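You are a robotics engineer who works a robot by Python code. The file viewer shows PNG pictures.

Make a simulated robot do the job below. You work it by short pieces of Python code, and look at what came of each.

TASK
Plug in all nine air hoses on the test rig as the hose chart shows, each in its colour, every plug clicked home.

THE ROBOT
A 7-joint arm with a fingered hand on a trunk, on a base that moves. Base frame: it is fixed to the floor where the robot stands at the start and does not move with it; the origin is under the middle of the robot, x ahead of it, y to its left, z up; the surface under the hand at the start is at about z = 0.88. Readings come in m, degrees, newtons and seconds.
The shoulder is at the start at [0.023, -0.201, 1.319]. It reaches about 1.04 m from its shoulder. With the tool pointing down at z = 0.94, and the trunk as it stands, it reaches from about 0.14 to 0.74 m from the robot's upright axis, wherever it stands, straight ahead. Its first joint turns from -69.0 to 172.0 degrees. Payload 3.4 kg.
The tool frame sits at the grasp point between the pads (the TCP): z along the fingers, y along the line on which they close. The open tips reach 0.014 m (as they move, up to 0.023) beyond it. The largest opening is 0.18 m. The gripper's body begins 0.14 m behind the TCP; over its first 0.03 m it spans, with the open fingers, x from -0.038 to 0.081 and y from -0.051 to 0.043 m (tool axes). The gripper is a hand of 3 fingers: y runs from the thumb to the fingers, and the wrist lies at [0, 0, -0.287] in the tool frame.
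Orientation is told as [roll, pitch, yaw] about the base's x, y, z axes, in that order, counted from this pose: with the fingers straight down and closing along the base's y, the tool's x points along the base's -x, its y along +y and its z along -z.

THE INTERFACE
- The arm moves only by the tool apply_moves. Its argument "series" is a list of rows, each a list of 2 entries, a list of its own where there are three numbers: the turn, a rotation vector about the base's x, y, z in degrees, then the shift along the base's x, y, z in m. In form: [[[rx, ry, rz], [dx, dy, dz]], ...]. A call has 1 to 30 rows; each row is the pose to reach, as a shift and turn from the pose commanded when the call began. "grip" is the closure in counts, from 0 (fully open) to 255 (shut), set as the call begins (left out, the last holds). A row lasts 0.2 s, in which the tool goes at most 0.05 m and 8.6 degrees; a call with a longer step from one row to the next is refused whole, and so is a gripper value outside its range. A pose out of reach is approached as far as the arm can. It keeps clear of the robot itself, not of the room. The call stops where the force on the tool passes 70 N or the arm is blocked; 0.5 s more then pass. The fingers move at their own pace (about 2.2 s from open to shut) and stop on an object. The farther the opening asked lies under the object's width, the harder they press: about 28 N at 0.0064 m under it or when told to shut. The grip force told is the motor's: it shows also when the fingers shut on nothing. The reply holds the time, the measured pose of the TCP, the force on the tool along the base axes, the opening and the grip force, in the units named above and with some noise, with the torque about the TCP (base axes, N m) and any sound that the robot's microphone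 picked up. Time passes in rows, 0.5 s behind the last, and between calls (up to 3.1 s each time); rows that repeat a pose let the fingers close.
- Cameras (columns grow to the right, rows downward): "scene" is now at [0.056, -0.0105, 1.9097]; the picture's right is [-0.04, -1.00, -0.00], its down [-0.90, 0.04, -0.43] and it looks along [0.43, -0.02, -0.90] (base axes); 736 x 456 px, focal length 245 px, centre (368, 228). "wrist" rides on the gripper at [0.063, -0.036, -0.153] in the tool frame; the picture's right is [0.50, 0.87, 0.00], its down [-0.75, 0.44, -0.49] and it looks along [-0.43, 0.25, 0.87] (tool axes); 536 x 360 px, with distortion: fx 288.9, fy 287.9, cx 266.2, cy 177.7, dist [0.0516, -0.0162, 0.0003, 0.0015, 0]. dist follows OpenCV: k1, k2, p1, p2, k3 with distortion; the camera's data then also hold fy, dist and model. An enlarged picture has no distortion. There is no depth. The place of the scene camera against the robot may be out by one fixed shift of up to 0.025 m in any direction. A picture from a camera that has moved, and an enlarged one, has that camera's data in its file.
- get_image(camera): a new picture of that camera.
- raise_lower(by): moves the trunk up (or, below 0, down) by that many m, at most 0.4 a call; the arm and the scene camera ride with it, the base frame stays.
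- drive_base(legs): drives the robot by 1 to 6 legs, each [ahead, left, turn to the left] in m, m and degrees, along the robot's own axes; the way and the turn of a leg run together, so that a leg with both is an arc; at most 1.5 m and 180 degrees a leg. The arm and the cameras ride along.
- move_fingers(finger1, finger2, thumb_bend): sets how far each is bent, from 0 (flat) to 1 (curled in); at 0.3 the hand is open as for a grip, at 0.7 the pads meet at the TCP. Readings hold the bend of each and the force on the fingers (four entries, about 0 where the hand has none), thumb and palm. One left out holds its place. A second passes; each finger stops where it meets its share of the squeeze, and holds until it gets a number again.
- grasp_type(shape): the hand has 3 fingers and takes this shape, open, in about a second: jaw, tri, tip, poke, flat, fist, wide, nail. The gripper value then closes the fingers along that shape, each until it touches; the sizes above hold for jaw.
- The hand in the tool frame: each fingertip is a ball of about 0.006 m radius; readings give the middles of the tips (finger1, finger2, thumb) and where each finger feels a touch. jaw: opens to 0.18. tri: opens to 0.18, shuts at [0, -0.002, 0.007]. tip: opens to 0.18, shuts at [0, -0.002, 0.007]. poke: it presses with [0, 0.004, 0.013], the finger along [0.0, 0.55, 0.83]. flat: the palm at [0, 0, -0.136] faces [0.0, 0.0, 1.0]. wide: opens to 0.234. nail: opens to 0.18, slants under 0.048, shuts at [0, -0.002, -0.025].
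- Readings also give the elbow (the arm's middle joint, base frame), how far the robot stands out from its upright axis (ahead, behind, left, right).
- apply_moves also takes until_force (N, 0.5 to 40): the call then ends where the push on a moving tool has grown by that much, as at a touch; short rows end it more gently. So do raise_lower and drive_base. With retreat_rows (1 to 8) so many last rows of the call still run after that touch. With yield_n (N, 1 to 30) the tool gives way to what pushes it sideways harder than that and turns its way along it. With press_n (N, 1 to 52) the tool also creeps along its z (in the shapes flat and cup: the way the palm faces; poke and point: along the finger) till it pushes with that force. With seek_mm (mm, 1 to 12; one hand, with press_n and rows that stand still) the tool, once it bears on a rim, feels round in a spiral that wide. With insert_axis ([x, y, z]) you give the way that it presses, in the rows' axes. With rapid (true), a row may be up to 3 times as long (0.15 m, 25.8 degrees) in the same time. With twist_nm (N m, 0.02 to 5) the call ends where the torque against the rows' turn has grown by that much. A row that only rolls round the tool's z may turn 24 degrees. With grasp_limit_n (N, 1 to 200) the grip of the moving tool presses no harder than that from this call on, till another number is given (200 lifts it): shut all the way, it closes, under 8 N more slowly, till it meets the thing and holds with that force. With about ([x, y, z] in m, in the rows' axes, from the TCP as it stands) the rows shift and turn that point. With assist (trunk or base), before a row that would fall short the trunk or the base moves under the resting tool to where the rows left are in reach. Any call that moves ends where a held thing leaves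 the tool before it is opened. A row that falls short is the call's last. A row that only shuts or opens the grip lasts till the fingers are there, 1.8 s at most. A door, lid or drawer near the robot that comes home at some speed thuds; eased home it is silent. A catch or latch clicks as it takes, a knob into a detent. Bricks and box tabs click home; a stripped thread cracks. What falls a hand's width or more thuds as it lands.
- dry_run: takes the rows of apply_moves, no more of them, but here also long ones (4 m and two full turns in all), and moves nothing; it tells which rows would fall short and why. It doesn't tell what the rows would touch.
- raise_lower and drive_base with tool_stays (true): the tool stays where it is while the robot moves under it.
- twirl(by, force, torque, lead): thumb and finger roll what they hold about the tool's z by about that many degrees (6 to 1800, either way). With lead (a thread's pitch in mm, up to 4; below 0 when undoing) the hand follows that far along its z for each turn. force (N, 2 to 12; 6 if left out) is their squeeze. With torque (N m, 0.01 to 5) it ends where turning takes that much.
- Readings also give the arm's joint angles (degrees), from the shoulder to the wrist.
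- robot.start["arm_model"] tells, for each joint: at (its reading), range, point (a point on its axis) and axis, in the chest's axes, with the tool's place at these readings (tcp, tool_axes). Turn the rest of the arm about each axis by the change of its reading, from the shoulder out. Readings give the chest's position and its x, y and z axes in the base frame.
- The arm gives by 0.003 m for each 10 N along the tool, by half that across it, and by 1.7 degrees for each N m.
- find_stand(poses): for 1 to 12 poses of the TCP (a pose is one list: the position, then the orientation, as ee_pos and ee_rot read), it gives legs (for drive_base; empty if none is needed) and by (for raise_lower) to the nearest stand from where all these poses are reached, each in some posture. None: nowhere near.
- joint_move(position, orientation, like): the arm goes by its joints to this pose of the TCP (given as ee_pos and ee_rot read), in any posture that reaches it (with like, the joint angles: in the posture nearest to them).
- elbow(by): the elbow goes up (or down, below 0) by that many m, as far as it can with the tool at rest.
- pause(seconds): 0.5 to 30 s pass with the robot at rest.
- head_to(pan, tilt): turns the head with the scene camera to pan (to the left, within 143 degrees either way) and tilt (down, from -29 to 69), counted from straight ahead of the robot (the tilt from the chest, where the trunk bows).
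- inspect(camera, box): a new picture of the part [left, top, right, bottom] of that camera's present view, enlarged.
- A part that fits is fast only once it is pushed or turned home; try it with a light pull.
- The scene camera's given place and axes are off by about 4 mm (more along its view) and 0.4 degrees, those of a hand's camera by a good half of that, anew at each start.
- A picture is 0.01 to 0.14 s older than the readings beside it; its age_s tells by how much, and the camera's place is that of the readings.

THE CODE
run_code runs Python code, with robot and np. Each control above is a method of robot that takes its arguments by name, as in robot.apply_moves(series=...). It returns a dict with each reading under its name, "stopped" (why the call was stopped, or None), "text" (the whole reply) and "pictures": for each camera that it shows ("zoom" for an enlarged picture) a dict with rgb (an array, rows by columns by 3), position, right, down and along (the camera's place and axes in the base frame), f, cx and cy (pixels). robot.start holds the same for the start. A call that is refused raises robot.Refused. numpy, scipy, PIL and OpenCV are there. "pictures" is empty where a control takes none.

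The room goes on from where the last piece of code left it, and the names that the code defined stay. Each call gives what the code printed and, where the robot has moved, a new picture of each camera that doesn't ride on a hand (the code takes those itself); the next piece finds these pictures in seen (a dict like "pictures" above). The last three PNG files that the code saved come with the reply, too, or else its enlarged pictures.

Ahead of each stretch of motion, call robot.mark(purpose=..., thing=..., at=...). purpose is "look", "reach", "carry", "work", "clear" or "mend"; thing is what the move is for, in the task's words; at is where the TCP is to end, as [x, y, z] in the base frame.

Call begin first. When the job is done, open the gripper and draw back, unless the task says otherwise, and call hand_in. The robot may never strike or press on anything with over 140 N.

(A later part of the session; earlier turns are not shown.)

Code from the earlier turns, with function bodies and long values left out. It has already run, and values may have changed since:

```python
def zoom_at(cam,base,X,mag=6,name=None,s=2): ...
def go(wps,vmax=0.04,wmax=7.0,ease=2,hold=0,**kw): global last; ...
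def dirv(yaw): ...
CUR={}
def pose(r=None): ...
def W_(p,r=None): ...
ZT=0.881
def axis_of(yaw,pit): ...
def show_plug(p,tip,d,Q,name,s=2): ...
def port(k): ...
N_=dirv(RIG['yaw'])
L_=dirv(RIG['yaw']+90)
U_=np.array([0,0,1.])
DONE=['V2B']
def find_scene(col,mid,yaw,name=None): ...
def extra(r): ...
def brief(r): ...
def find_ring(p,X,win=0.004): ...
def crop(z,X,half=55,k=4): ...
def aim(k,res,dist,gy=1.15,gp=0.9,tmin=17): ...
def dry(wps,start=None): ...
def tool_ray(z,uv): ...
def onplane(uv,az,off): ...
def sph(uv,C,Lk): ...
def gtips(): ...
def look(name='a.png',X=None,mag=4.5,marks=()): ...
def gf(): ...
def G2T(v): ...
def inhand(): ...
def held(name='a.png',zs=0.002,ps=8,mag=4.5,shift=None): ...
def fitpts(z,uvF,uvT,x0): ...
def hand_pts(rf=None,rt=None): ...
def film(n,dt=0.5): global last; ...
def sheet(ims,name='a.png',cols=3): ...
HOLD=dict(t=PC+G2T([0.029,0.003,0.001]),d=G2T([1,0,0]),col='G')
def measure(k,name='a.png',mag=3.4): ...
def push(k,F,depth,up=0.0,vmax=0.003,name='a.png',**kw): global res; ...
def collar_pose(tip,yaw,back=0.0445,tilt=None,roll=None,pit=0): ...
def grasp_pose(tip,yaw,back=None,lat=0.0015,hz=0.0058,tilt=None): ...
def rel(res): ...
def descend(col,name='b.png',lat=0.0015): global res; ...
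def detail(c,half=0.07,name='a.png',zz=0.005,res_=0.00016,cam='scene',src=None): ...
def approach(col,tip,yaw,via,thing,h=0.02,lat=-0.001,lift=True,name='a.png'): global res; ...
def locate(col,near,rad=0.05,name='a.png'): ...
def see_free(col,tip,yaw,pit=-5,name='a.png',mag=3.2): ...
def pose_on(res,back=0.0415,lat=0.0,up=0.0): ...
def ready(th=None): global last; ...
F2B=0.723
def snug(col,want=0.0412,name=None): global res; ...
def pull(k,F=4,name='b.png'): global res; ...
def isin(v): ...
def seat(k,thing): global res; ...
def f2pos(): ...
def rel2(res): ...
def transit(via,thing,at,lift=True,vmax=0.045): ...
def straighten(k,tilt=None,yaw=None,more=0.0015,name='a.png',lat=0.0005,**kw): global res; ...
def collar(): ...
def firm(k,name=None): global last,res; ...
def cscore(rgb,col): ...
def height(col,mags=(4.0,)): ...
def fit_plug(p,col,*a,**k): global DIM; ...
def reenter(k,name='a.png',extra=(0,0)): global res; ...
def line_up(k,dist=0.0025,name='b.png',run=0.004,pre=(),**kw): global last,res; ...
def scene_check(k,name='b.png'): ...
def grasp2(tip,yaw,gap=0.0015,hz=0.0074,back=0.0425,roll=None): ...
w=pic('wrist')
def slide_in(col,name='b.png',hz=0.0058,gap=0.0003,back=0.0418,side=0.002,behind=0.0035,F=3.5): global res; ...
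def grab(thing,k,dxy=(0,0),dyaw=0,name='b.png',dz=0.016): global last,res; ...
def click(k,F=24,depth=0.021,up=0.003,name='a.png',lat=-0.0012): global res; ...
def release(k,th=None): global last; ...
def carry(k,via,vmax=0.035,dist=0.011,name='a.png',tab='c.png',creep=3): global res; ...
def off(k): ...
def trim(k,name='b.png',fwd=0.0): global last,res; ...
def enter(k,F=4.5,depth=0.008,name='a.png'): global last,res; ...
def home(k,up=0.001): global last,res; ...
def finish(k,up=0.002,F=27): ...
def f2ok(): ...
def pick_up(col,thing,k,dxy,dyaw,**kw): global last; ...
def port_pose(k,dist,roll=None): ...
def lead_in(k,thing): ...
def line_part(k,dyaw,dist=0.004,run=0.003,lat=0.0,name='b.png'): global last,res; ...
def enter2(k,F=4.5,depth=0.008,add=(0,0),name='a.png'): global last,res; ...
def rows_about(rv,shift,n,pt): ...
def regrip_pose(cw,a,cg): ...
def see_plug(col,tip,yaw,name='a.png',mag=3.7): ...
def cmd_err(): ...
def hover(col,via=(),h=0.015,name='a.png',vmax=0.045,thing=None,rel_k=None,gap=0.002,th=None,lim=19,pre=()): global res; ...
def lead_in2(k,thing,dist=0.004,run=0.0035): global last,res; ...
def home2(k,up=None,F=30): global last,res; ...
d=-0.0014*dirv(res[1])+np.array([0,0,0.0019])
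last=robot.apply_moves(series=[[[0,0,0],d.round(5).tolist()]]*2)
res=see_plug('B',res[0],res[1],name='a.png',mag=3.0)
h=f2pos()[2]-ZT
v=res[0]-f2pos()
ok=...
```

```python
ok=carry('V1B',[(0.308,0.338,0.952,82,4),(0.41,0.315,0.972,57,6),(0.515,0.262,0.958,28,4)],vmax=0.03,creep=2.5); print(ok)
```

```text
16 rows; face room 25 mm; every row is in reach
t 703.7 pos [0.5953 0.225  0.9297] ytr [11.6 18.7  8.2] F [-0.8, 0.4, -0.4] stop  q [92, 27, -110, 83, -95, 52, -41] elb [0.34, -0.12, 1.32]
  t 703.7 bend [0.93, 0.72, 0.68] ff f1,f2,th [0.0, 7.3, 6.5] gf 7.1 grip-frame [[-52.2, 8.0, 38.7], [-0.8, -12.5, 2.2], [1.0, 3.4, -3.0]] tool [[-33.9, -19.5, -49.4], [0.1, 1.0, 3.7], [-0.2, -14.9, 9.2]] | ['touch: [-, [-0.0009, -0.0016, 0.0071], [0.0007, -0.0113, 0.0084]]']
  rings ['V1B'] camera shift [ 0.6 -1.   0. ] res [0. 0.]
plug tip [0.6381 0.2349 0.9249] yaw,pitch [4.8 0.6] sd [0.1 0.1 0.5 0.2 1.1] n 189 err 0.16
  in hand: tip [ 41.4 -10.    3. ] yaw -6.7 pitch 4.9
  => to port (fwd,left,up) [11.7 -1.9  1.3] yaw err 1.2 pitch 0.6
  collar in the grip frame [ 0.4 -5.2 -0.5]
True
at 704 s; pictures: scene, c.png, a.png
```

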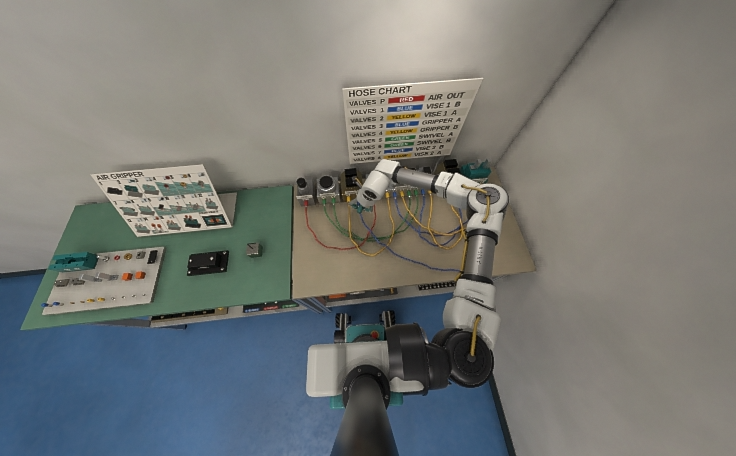

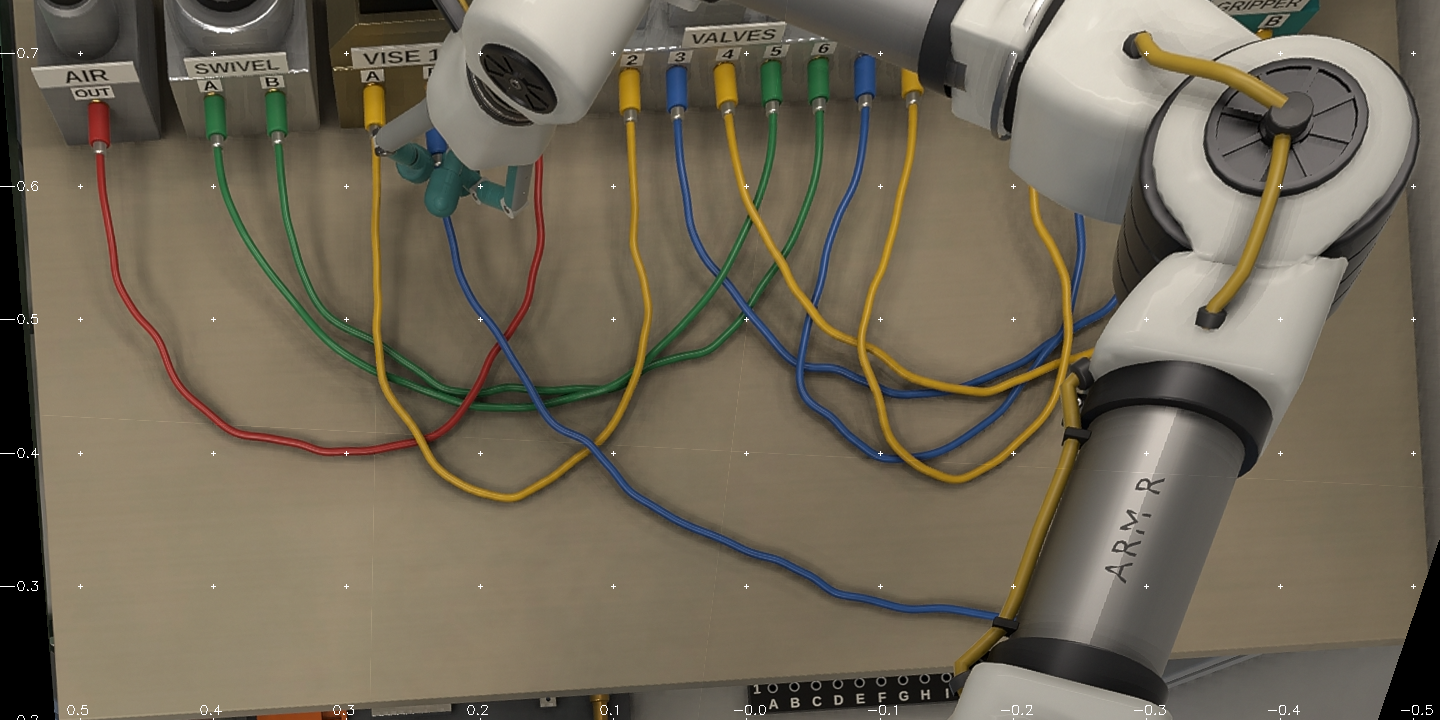

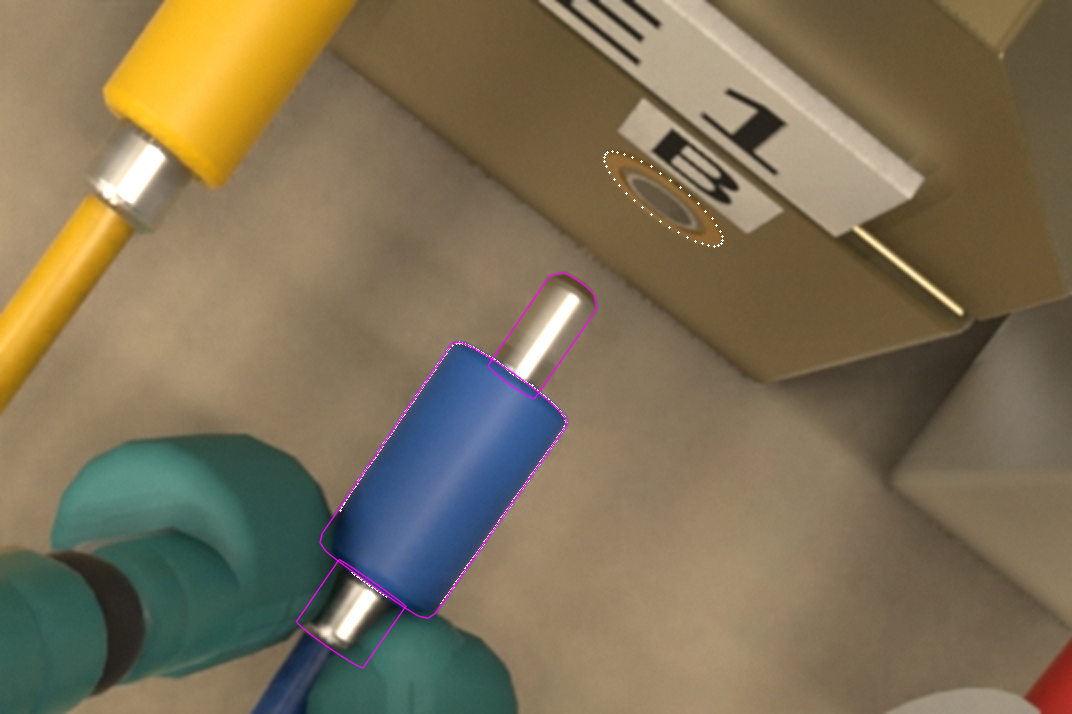

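```python
ok=lead_in2('V1B','blue hose, plug for VISE 1 B'); print(ok)
if ok: print(home2('V1B')); print(DONE)
```

```text
t 704.7 pos [0.6036 0.223  0.9326] ytr [10.5 18.1  8. ] F [1.4, 0.4, -0.6] stop  q [92, 26, -110, 81, -94, 53, -42] elb [0.34, -0.12, 1.32]
  t 704.7 bend [0.93, 0.72, 0.68] ff f1,f2,th [0.0, 7.4, 6.6] gf 6.8 grip-frame [[-52.2, 8.0, 38.7], [-0.8, -12.5, 2.2], [1.0, 3.4, -3.0]] tool [[-33.9, -19.5, -49.4], [0.1, 1.0, 3.7], [-0.2, -14.9, 9.2]] | ['touch: [-, [-0.0019, -0.0023, 0.0069], [-0.0003, -0.0116, 0.009]]']
  rings ['V1B'] camera shift [0.8 1.1 0. ] res [-0. -0.]
plug tip [0.6466 0.2343 0.9273] yaw,pitch [3.9 0.4] sd [0.1 0.1 0.6 0.2 1.1] n 190 err 0.15
  in hand: tip [ 41.5 -10.    3. ] yaw -6.5 pitch 5.2
  => to port (fwd,left,up) [ 3.3 -0.7 -1.1] yaw err 0.3 pitch 0.4
  collar in the grip frame [ 0.4 -5.3 -0.7]
  play [ 0.5 -1.6  1.1]
t 706.3 pos [0.6064 0.2208 0.9314] ytr [10.5 18.1  8.1] F [-1.7, -0.4, -0.4] stop stopped in row 5: the force on the tool changed by as much a q [92, 26, -110, 80, -93, 53, -43] elb [0.34, -0.11, 1.32]
  t 706.3 bend [0.93, 0.71, 0.68] ff f1,f2,th [0.1, 3.9, 5.9] gf 4.6 grip-frame [[-52.2, 8.0, 38.7], [-2.1, -15.4, 3.0], [0.1, 0.5, -1.9]] tool [[-33.9, -19.5, -49.4], [-0.8, 3.9, 2.4], [-0.6, -12.0, 7.8]] | ['touch: [-, [-0.0009, -0.0001, 0.0056], [0.0009, -0.0083, 0.0095]]']
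plug tip [0.6491 0.2335 0.9243] yaw,pitch [ 7.2 -0.9] sd [0.1 0.1 0.5 0.2 1.2] n 191 err 0.17
  in hand: tip [41.6 -8.8  1. ] yaw -3.5 pitch 3.5
  => to port (fwd,left,up) [0.8 0.3 1.9] yaw err 3.6 pitch -0.9
  collar in the grip frame [ 0.3 -6.3 -1.6]
NOT IN
False
at 707 s; pictures: scene, b.png, a.png
```

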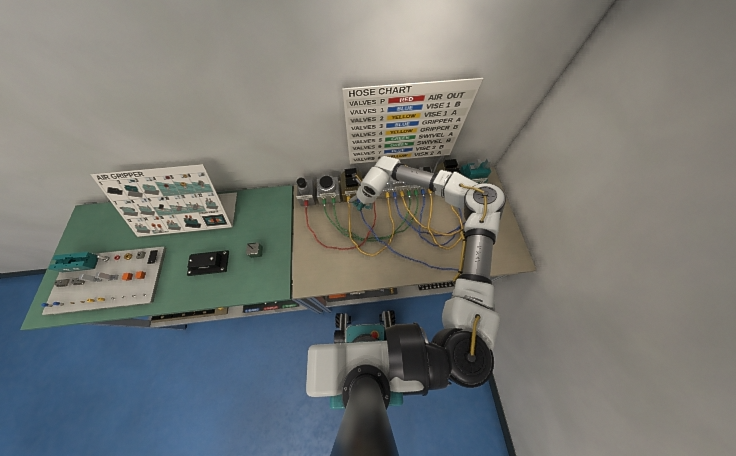

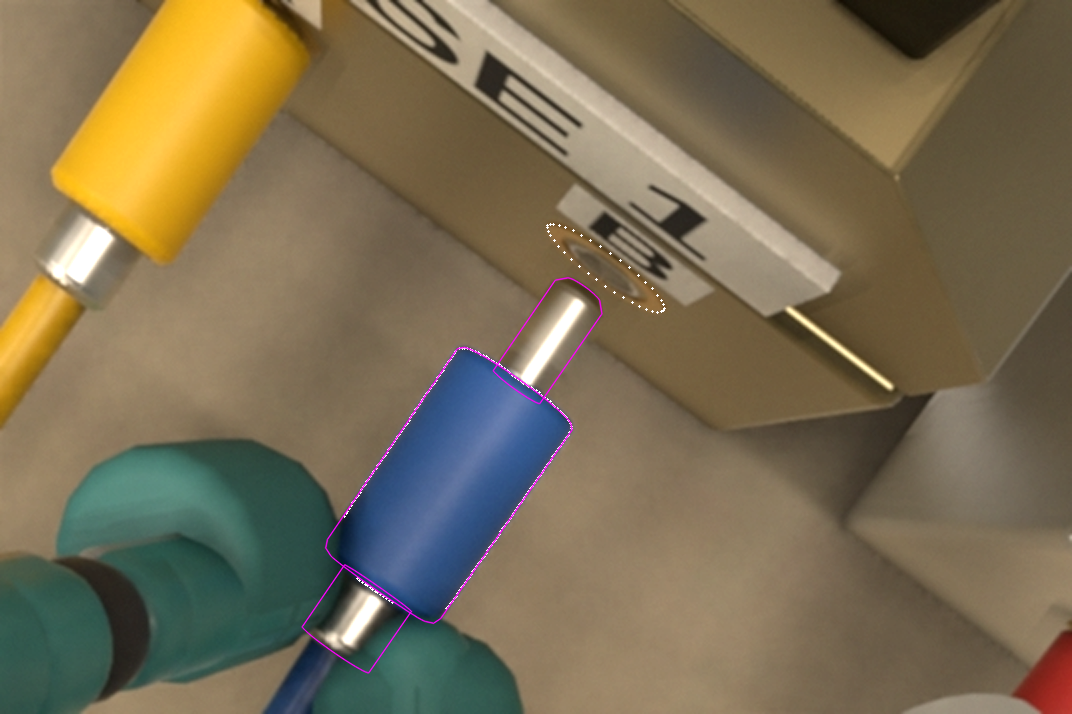

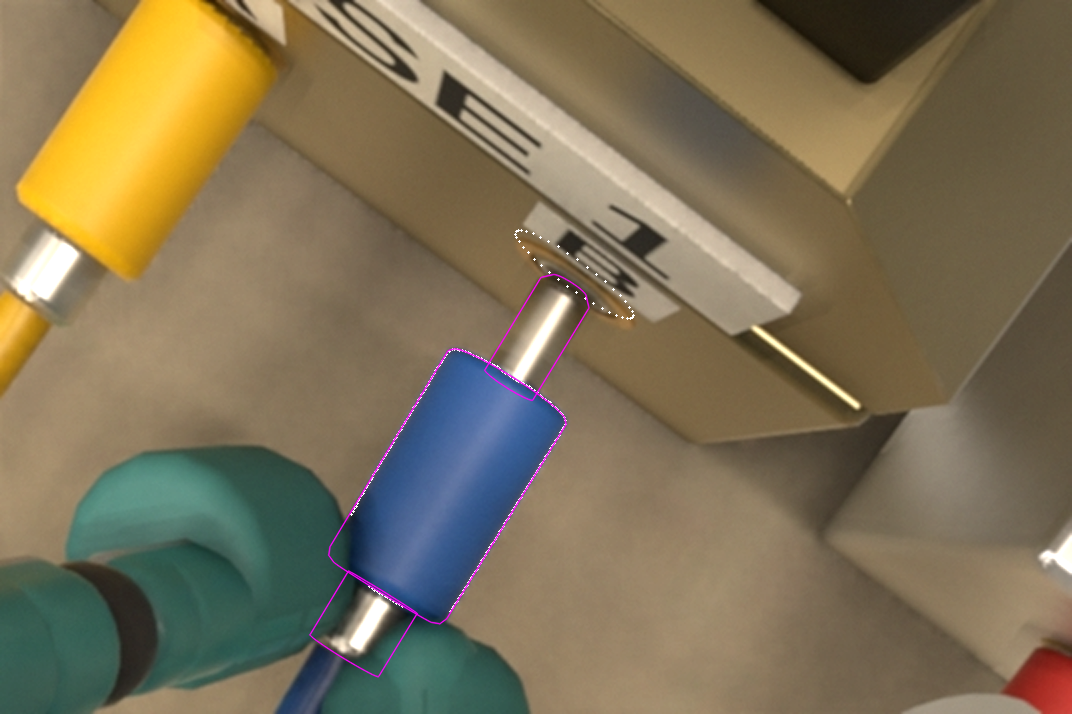

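```python
robot.mark(purpose='mend',thing='blue hose, plug for VISE 1 B',at=(port_pose('V1B',0.003)[0]).tolist())
c=U_*0.0009
rows=[[[0,0,0],p.round(5).tolist()] for p in (-N_*0.0035+c*0.3,-N_*0.006+c,-N_*0.0045+c,-N_*0.003+c)]
last=robot.apply_moves(series=rows); brief(last); gf()
res=measure('V1B','b.png',mag=2.8); collar(); res=measure('V1B','a.png',mag=4)
```

```text
t 707.7 pos [0.6052 0.2221 0.9331] ytr [10.7 18.2  7.9] F [0.2, 0.6, 0.4] stop  q [92, 26, -110, 81, -94, 54, -42] elb [0.34, -0.12, 1.32]
  t 707.7 bend [0.93, 0.72, 0.68] ff f1,f2,th [0.1, 6.8, 6.4] gf 6.1 grip-frame [[-52.2, 8.0, 38.7], [-0.7, -13.2, 2.0], [1.2, 3.3, -2.9]] tool [[-33.9, -19.5, -49.4], [0.1, 1.7, 3.9], [0.0, -14.8, 9.1]] | ['touch: [-, [-0.0013, -0.0018, 0.0083], [-0.0003, -0.0105, 0.0092]]']
  rings ['V1B'] camera shift [0.5 0.1 0. ] res [ 0. -0.]
plug tip [0.6483 0.2336 0.9267] yaw,pitch [6.5 0.7] sd [0.1 0.1 0.6 0.2 1.2] n 188 err 0.1
  in hand: tip [42.  -9.1  1.7] yaw -4.1 pitch 5.1
  => to port (fwd,left,up) [ 1.7  0.1 -0.5] yaw err 2.9 pitch 0.7
  collar in the grip frame [ 0.8 -6.2 -2. ]
plug tip [0.6482 0.2336 0.9276] yaw,pitch [6.5 1. ] sd [0.1 0.1 0.3 0.1 0.6] n 176 err 0.1
  in hand: tip [41.9 -9.   2.6] yaw -4.0 pitch 5.4
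  => to port (fwd,left,up) [ 1.7  0.1 -1.4] yaw err 3.0 pitch 1.0
at 708 s; pictures: scene, b.png, a.png
```

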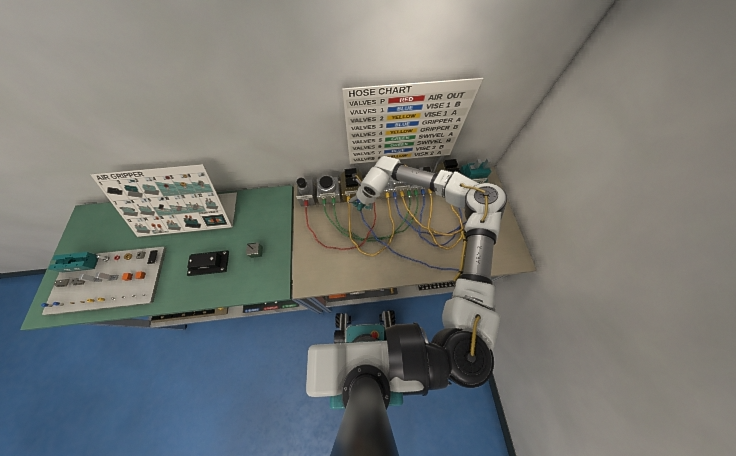

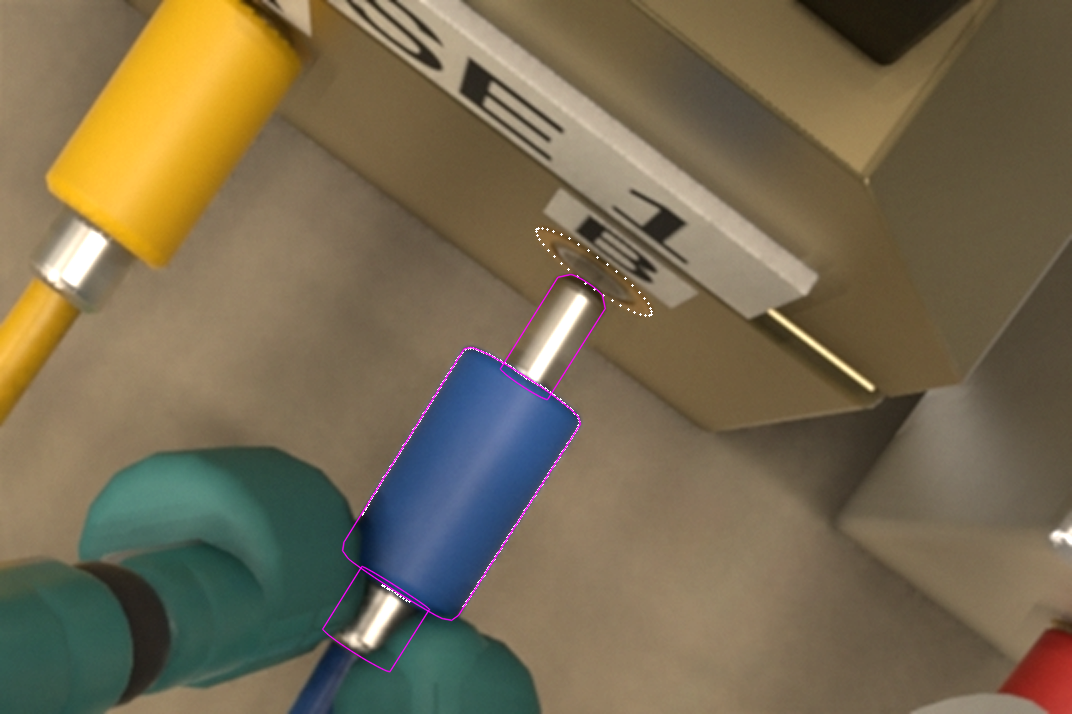

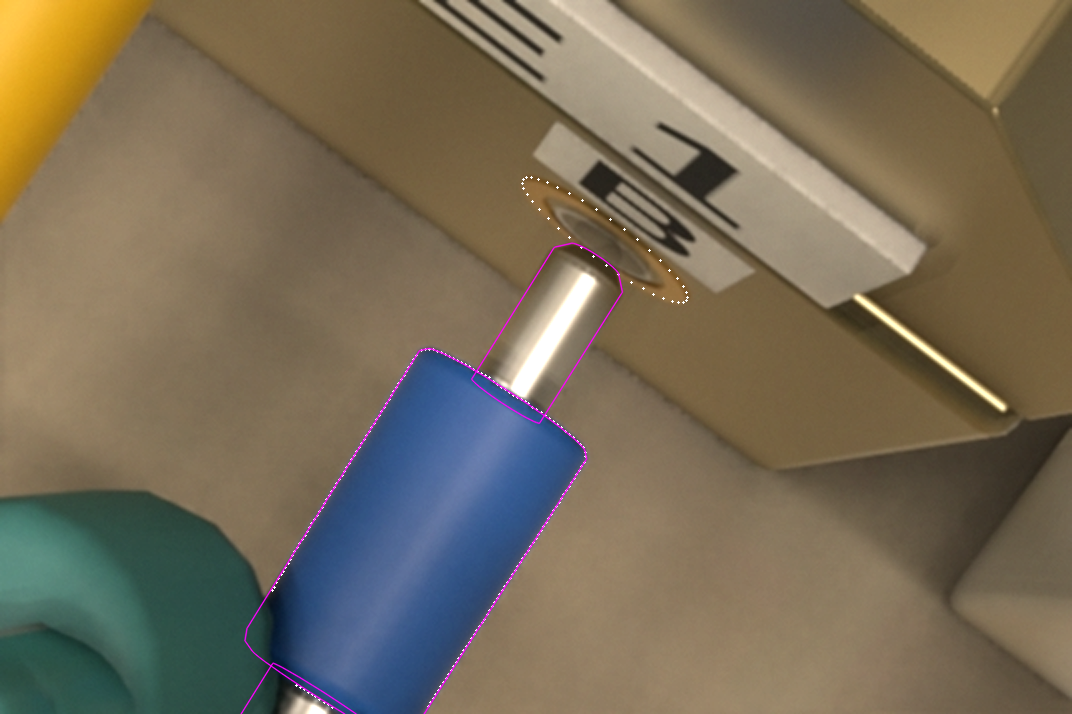

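```python
robot.mark(purpose='work',thing='blue hose, plug for VISE 1 B',at=(port_pose('V1B',-0.012)[0]).tolist())
v=off('V1B'); v=enter2('V1B',F=3.5,add=(0,-v[2]))
if v[0]<-0.0028: print(home2('V1B')); print(DONE)
```

```text
t 709.6 pos [0.6105 0.2232 0.9338] ytr [10.7 18.2  8. ] F [-0.1, -0.6, -1.0] stop stopped in row 6: the force on the tool changed by as much a q [92, 26, -109, 79, -93, 54, -43] elb [0.35, -0.11, 1.32]
  t 709.6 bend [0.93, 0.72, 0.68] ff f1,f2,th [0.0, 7.4, 7.3] gf 8.0 grip-frame [[-52.2, 8.0, 38.7], [-1.4, -12.6, 1.1], [0.3, 2.9, -2.4]] tool [[-33.9, -19.5, -49.4], [-0.9, 1.1, 4.5], [-0.6, -14.4, 8.3]] | ['touch: [-, [-0.0011, -0.0014, 0.0077], [0.0005, -0.0112, 0.0095]]']
plug tip [0.653  0.2342 0.926 ] yaw,pitch [ 4.6 -1.3] sd [0.1 0.1 0.5 0.2 1.2] n 184 err 0.17
  in hand: tip [41.4 -9.7  0.3] yaw -6.2 pitch 3.4
  => to port (fwd,left,up) [-3.  -0.2  0.2] yaw err 1.0 pitch -1.3
  collar in the grip frame [ 0.2 -5.2 -2.2]
t 710.4 pos [0.6113 0.2229 0.9344] ytr [10.5 18.1  7.8] F [-2.5, -0.1, -0.8] stop  q [92, 26, -109, 79, -93, 54, -43] elb [0.35, -0.12, 1.32]
  t 711.6 bend [0.93, 0.7, 0.72] ff f1,f2,th [0.0, 12.7, 13.9] gf 12.8 grip-frame [[-52.2, 8.0, 38.7], [0.5, -22.5, -1.3], [0.2, -8.0, -0.5]] tool [[-33.9, -19.5, -49.4], [0.0, 11.0, 7.4], [0.0, -3.5, 6.5]] | ['touch: [-, [0.0, 0.0071, 0.0089], [0.004, -0.0033, 0.0114]]']
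plug tip [0.6535 0.2332 0.9259] yaw,pitch [13.2  1.4] sd [0.1 0.1 0.6 0.2 1.1] n 178 err 0.14
  in hand: tip [ 41.9 -12.2   0. ] yaw 2.7 pitch 4.9
  => to port (fwd,left,up) [-3.4  0.8  0.3] yaw err 9.6 pitch 1.4
  collar in the grip frame [  0.6 -14.1  -3.6]
  collar height with the tip on the axis -3.4
t 714.1 pos [0.6318 0.2229 0.9351] ytr [10.6 17.7  7.6] F [-9.6, -9.7, 3.9] stop  q [91, 24, -108, 73, -91, 55, -48] elb [0.35, -0.1, 1.31]
  t 714.1 bend [0.93, 0.68, 0.74] ff f1,f2,th [0.1, 11.1, 5.8] gf 9.1 grip-frame [[-52.2, 8.0, 38.7], [-18.0, -2.3, -6.2], [-0.6, -9.4, 2.0]] tool [[-33.9, -19.5, -49.4], [-19.0, -9.2, 5.0], [0.2, -2.1, 3.9]] | ['touch: [-, [-0.0181, -0.0112, 0.0088], [0.0024, -0.0055, 0.0084]]']
plug tip [0.6551 0.2336 0.9294] yaw,pitch [-7.7  6.5] sd [0.2 0.3 1.3 1.2 1.7] n 26 err 0.06
  in hand: tip [22.5 -6.1  0.9] yaw -17.6 pitch 12.9
  => to port (fwd,left,up) [-5.1  0.5 -3.2] yaw err -11.3 pitch 6.5
NO SNAP
False
['V2B', '6', 'V2A', '8', '7', '5', '3', 'GA', 'P', 'SB', 'SA', 'AIR', 'GB', '4', 'V1A', '2']
at 714 s; pictures: scene, a.png, c.png, b.png
```

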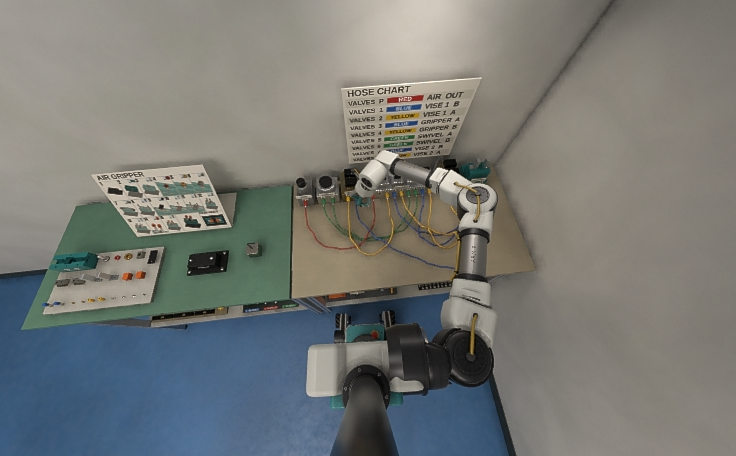

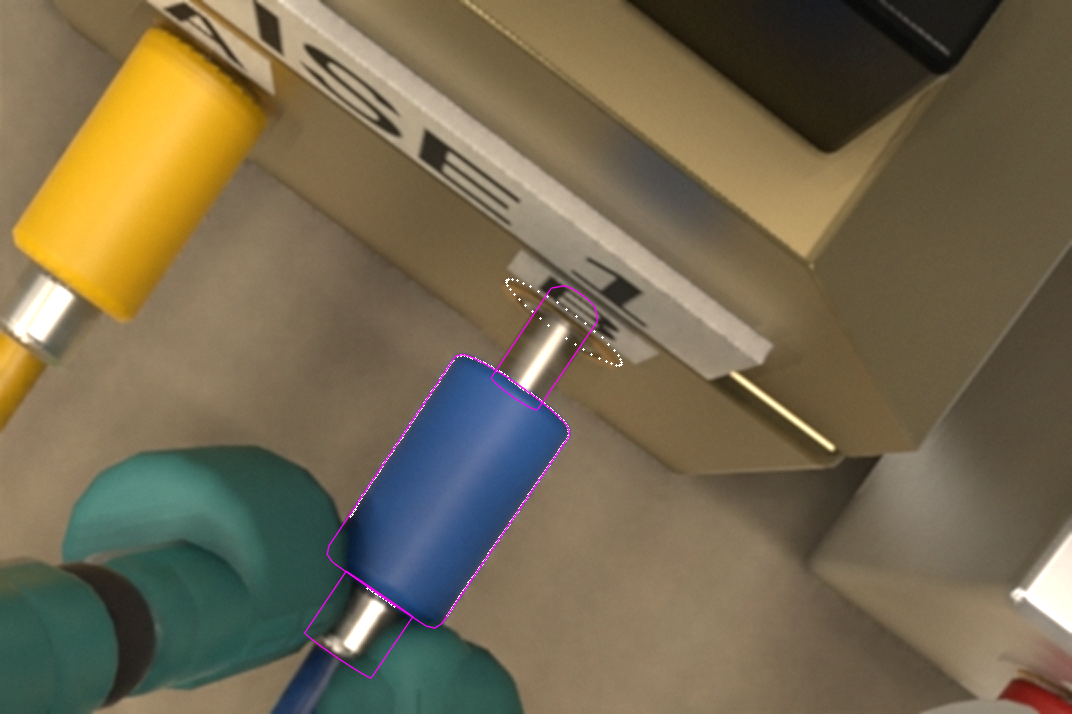

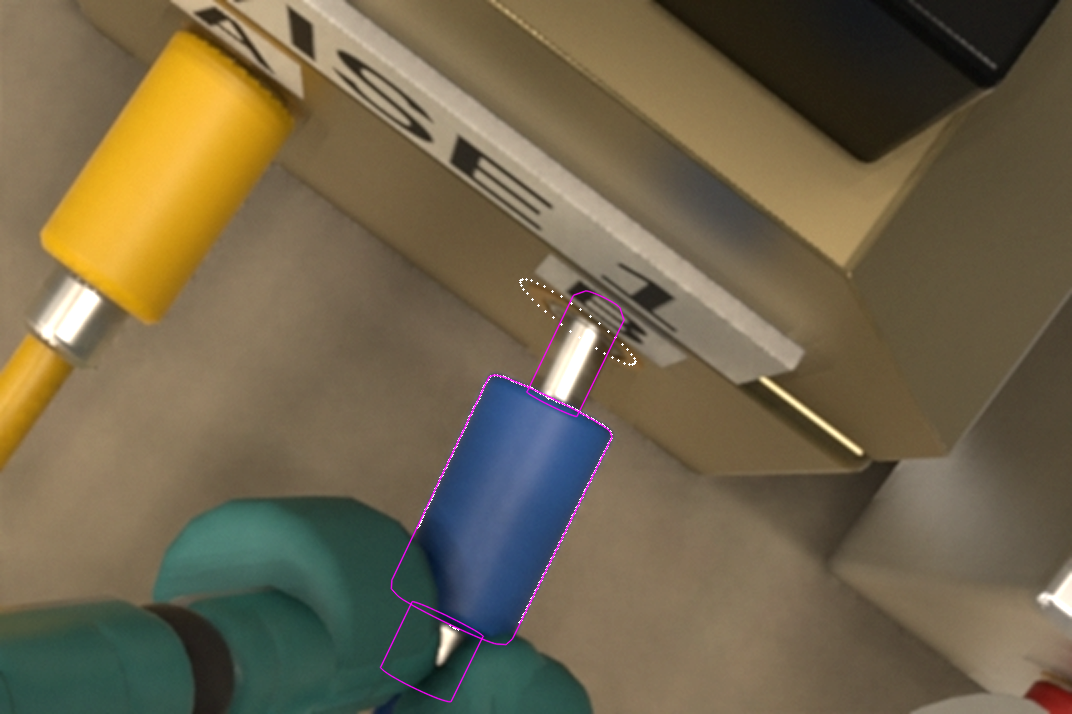

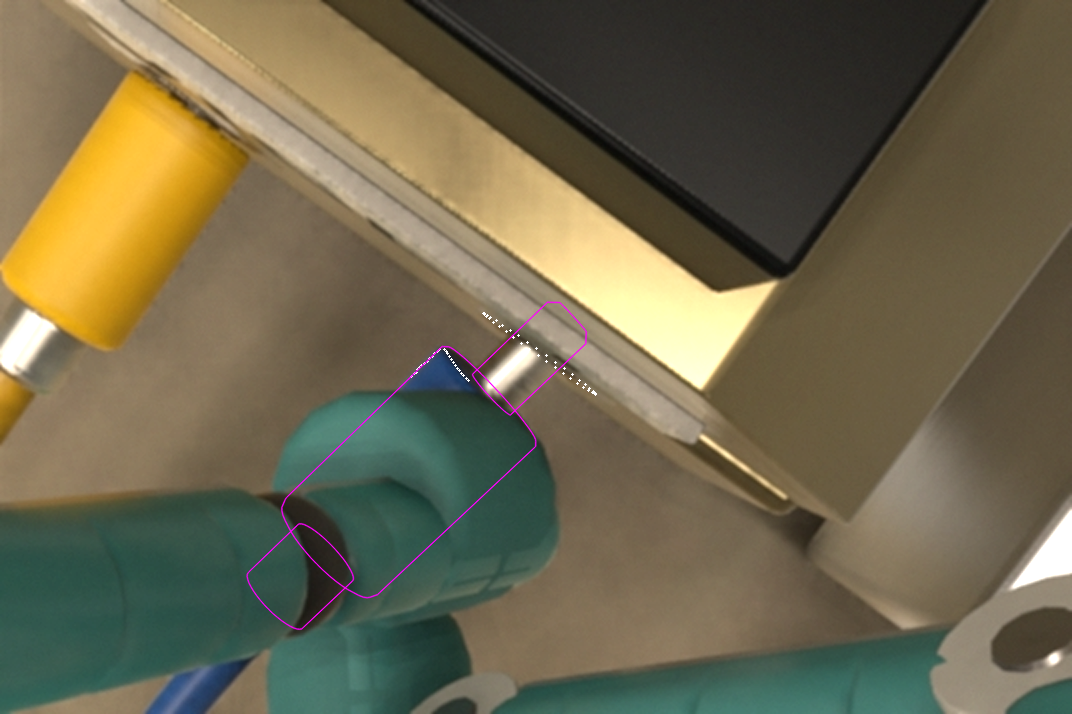

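```python
robot.mark(purpose='mend',thing='blue plug in VISE 1 B',at=(pose()[0]-N_*0.018-L_*0.008+U_*0.008).tolist())
rows=[[[0,0,0],(-N_*b-L_*r_+U_*u_).round(5).tolist()] for b,r_,u_ in [(0.0005,0.003,0.0015),(0.0015,0.007,0.0035),(0.003,0.010,0.005)]]
last=robot.apply_moves(series=rows); brief(last); extra(last); gf()
P_,R_=pose(); HOLD['t']=R_.T@(port('V1B')+N_*0.005-CUR['shift']-P_); HOLD['d']=R_.T@N_
z=W_(zoom_at('wrist',W_(w),port('V1B')-0.02*N_,2.4)); show_plug(z,port('V1B')+N_*0.005-CUR['shift'],N_,np.zeros((1,2)),'a.png')
```

```text
t 715.7 pos [0.6337 0.2156 0.9354] ytr [10.6 17.9  7.6] F [-1.6, -3.3, -1.0] stop stopped in row 3: the held thing left the tool; the commande q [91, 25, -108, 74, -91, 55, -48] elb [0.35, -0.11, 1.32]
  t 715.7 bend [0.93, 0.71, 0.72] ff f1,f2,th [0.0, 4.2, 0.1] gf 2.2 grip-frame [[-52.2, 8.0, 38.7], [-18.8, 6.0, -0.4], [-0.8, -8.9, 1.4]] tool [[-33.9, -19.5, -49.4], [-17.6, -17.5, -0.7], [-0.2, -2.6, 4.4]] | ['touch: [-, [-0.0193, -0.0212, 0.0042], -]']
at 716 s; pictures: scene, a.png
```

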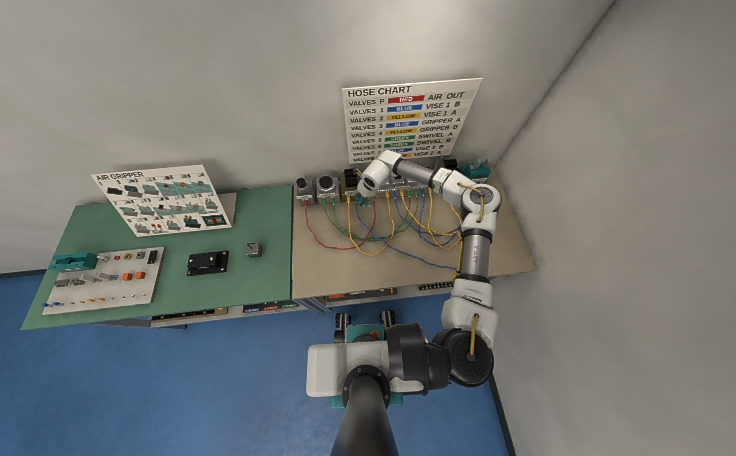

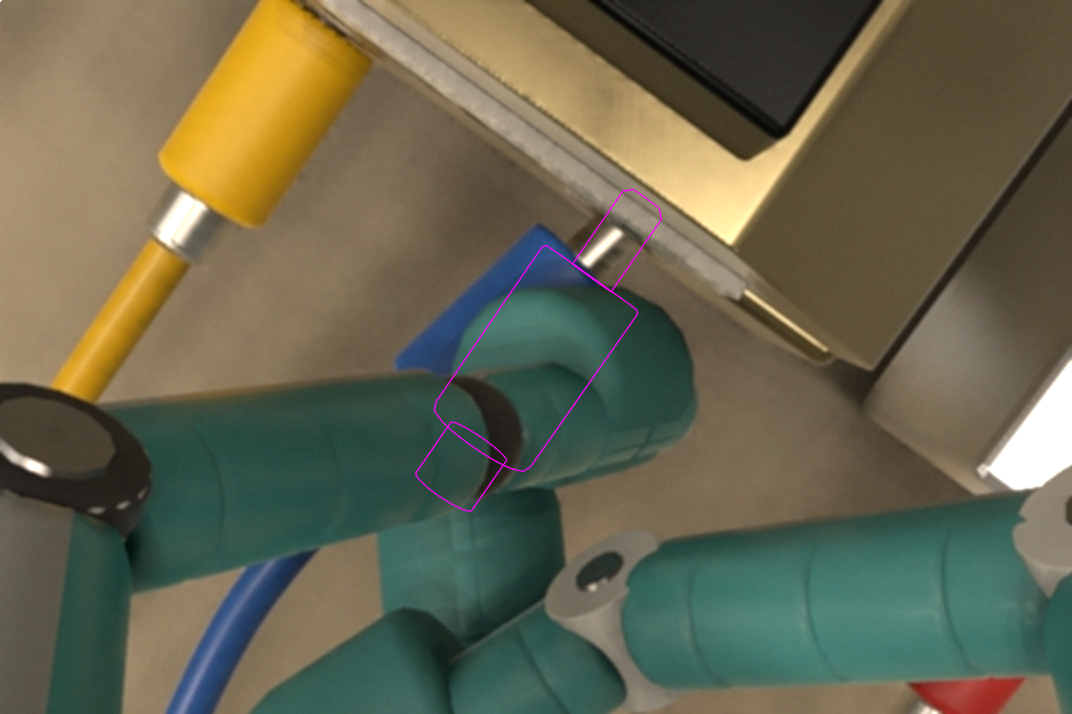

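```python
rows=[[[0,0,0],(-N_*b-L_*r_+U_*u_).round(5).tolist()] for b,r_,u_ in [(0.003,0.0005,0.0005),(0.007,0.001,0.0015),(0.011,0.001,0.003),(0.015,0.001,0.004)]]
last=robot.apply_moves(series=rows); brief(last); extra(last); gf()
z=W_(zoom_at('wrist',W_(w),port('V1B')-0.02*N_,2.4)); show_plug(z,port('V1B')+N_*0.005-CUR['shift'],N_,np.zeros((1,2)),'a.png')
```

```text
t 717.2 pos [0.6192 0.2149 0.9412] ytr [10.6 18.1  7.9] F [-0.4, 0.3, 0.2] stop  q [92, 26, -108, 78, -92, 55, -46] elb [0.35, -0.12, 1.32]
  t 717.2 bend [0.93, 0.74, 0.72] ff f1,f2,th [0.0, 0.0, 0.1] gf 0.0 grip-frame [[-52.2, 8.0, 38.7], [-16.4, 15.3, 8.3], [-0.8, -8.9, 1.4]] tool [[-33.9, -19.5, -49.4], [-12.1, -26.8, -7.8], [-0.2, -2.6, 4.4]] | []
at 717 s; pictures: scene, a.png
```

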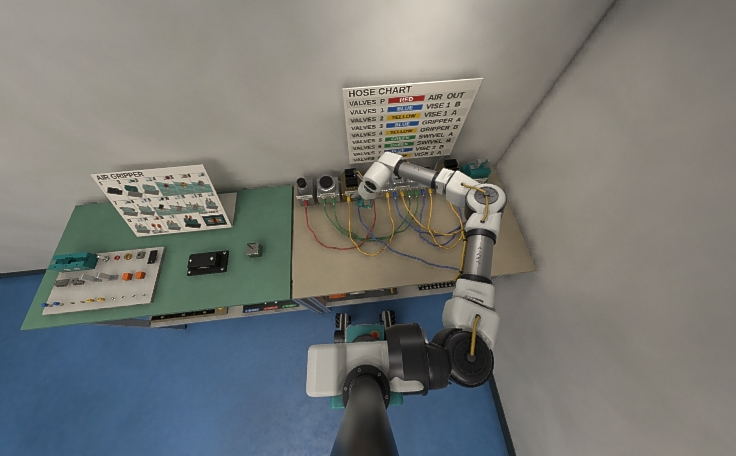

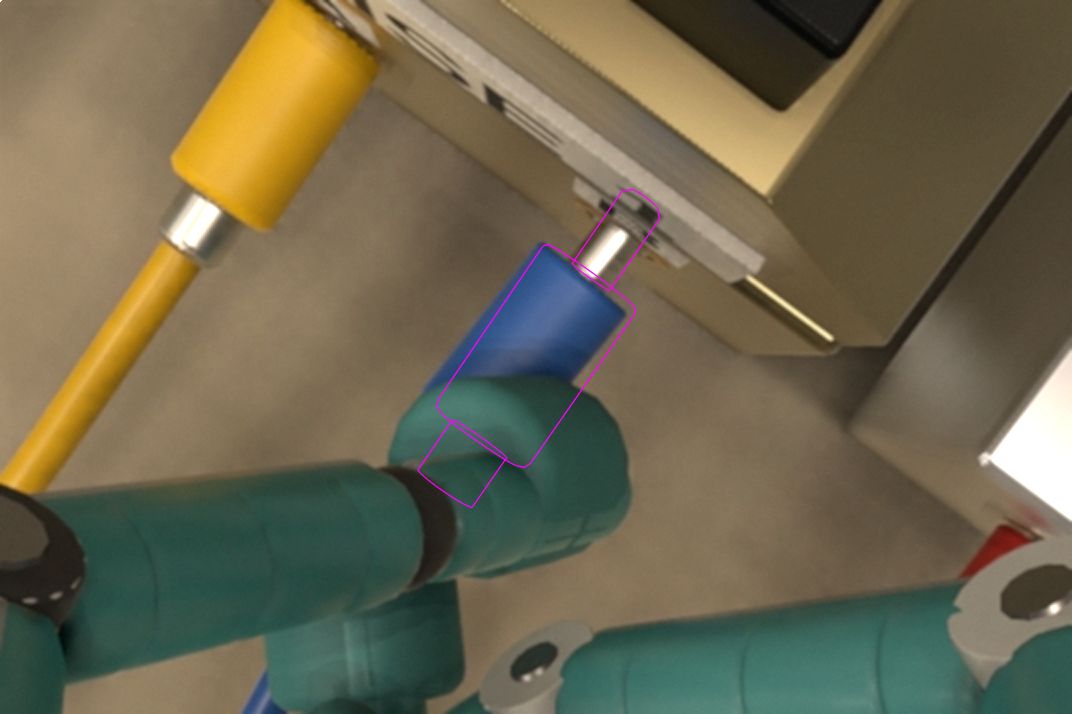

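```python
last=robot.apply_moves(series=[[[0,0,0],[-0.001,0,0.004]],[[0,0,0],[-0.003,0,0.007]]],grasp_limit_n=19); brief(last)
last=robot.move_fingers(finger2=0.69,thumb_bend=0.625); gf()
last=robot.move_fingers(finger2=F2B); gf(); print(f2ok())
P_,R_=pose(); HOLD['t']=R_.T@(port('V1B')+N_*0.005-CUR['shift']-P_); HOLD['d']=R_.T@axis_of(2,8)
res=measure('V1B','a.png',mag=2.8); collar()
```

```text
t 718.0 pos [0.6167 0.2147 0.9467] ytr [10.6 18.1  7.9] F [0.5, 0.0, -0.1] stop  q [92, 27, -108, 79, -92, 55, -45] elb [0.35, -0.12, 1.32]
  t 719.0 bend [0.93, 0.7, 0.62] ff f1,f2,th [0.1, 0.0, 0.0] gf 0.1 grip-frame [[-52.2, 8.0, 38.7], [-6.5, -13.8, -2.0], [1.7, 13.6, -1.7]] tool [[-33.9, -19.5, -49.4], [-6.8, 2.3, 5.4], [0.9, -25.1, 8.2]] | []
  t 719.9 bend [0.93, 0.72, 0.62] ff f1,f2,th [0.0, 0.0, 0.0] gf 0.1 grip-frame [[-52.2, 8.0, 38.7], [-1.1, -11.2, 1.6], [1.7, 13.6, -1.7]] tool [[-33.9, -19.5, -49.4], [-0.4, -0.3, 4.1], [0.9, -25.1, 8.2]] | []
True
plug tip [0.6549 0.2333 0.9245] yaw,pitch [-0.9  2.5] sd [0.1 0.1 0.7 0.2 1.1] n 226 err 0.11
  in hand: tip [ 39.7  -3.5 -15.3] yaw -11.1 pitch 7.9
  => to port (fwd,left,up) [-4.8  0.8  1.7] yaw err -4.4 pitch 2.5
  collar in the grip frame [ -0.6   4.4 -21.1]
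at 720 s; pictures: scene, a.png
```

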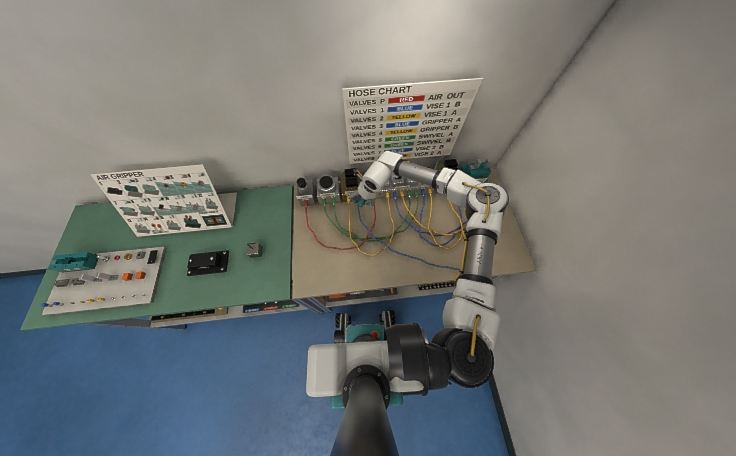

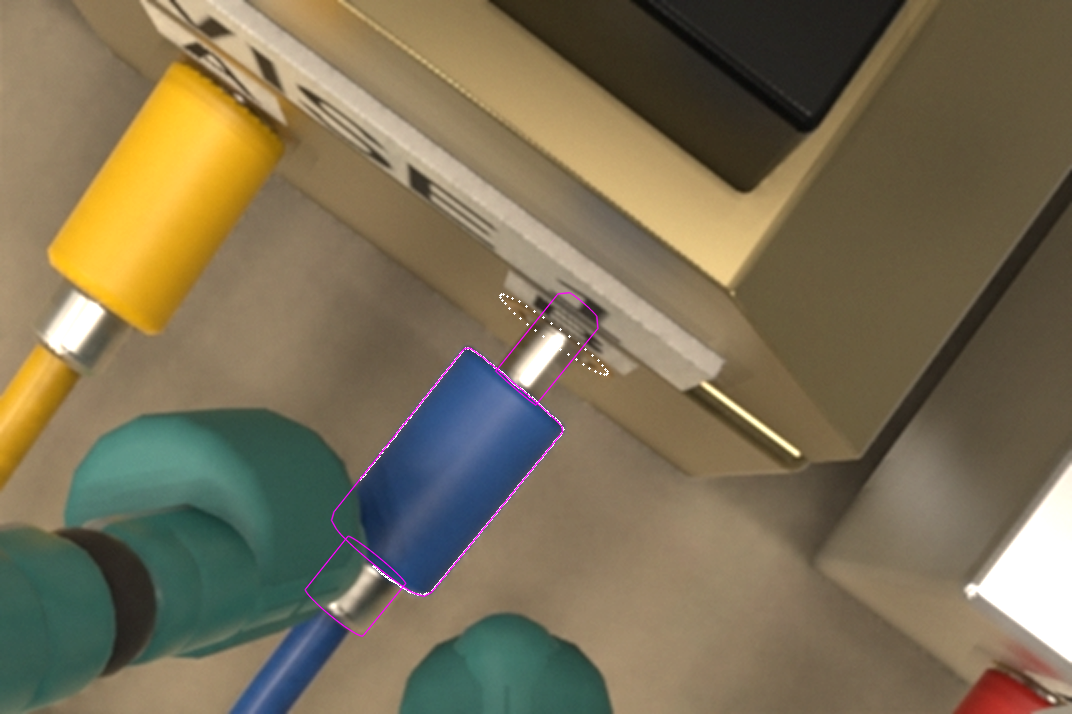

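```python
sh=CUR['shift'].copy(); dd=axis_of(res[1],3.8); tipw=res[0].copy(); tipw[2]=0.9258; cw=tipw-sh-0.0415*dd
a=(3.5,22,8)
Ws=[regrip_pose(cw,(6,20.5,8),(0.004,0.001,-0.011)),regrip_pose(cw,a,(0.0035,0.0003,-0.001)),regrip_pose(cw,a,(0.0005,-0.0008,0.0005))]
r=go(Ws,vmax=0.004,wmax=5,ease=0,hold=1,until_force=3); gf()
P_,R_=pose(); HOLD['t']=R_.T@(tipw-sh-P_); HOLD['d']=R_.T@dd
res=measure('V1B','a.png',mag=2.8); collar(); print(f2ok())
```

```text
t 721.8 pos [0.6092 0.2233 0.928 ] ytr [ 3.7 21.7  7.7] F [-0.5, -0.2, -0.1] stop  q [93, 25, -110, 84, -102, 53, -27] elb [0.35, -0.11, 1.33]
  t 721.8 bend [0.93, 0.72, 0.62] ff f1,f2,th [0.0, 0.1, 0.1] gf 0.6 grip-frame [[-52.2, 8.0, 38.7], [-1.1, -11.2, 1.6], [1.7, 13.6, -1.7]] tool [[-33.9, -19.5, -49.4], [-0.4, -0.3, 4.1], [0.9, -25.1, 8.2]] | []
plug tip [0.6549 0.2345 0.9271] yaw,pitch [-0.5  5. ] sd [0.1 0.1 0.5 0.2 1. ] n 242 err 0.19
  in hand: tip [43.5 -3.5  3.8] yaw -3.5 pitch 5.9
  => to port (fwd,left,up) [-4.9 -0.4 -0.9] yaw err -4.1 pitch 5.0
  collar in the grip frame [ 2.3 -1.  -0.5]
True
at 722 s; pictures: scene, a.png
```

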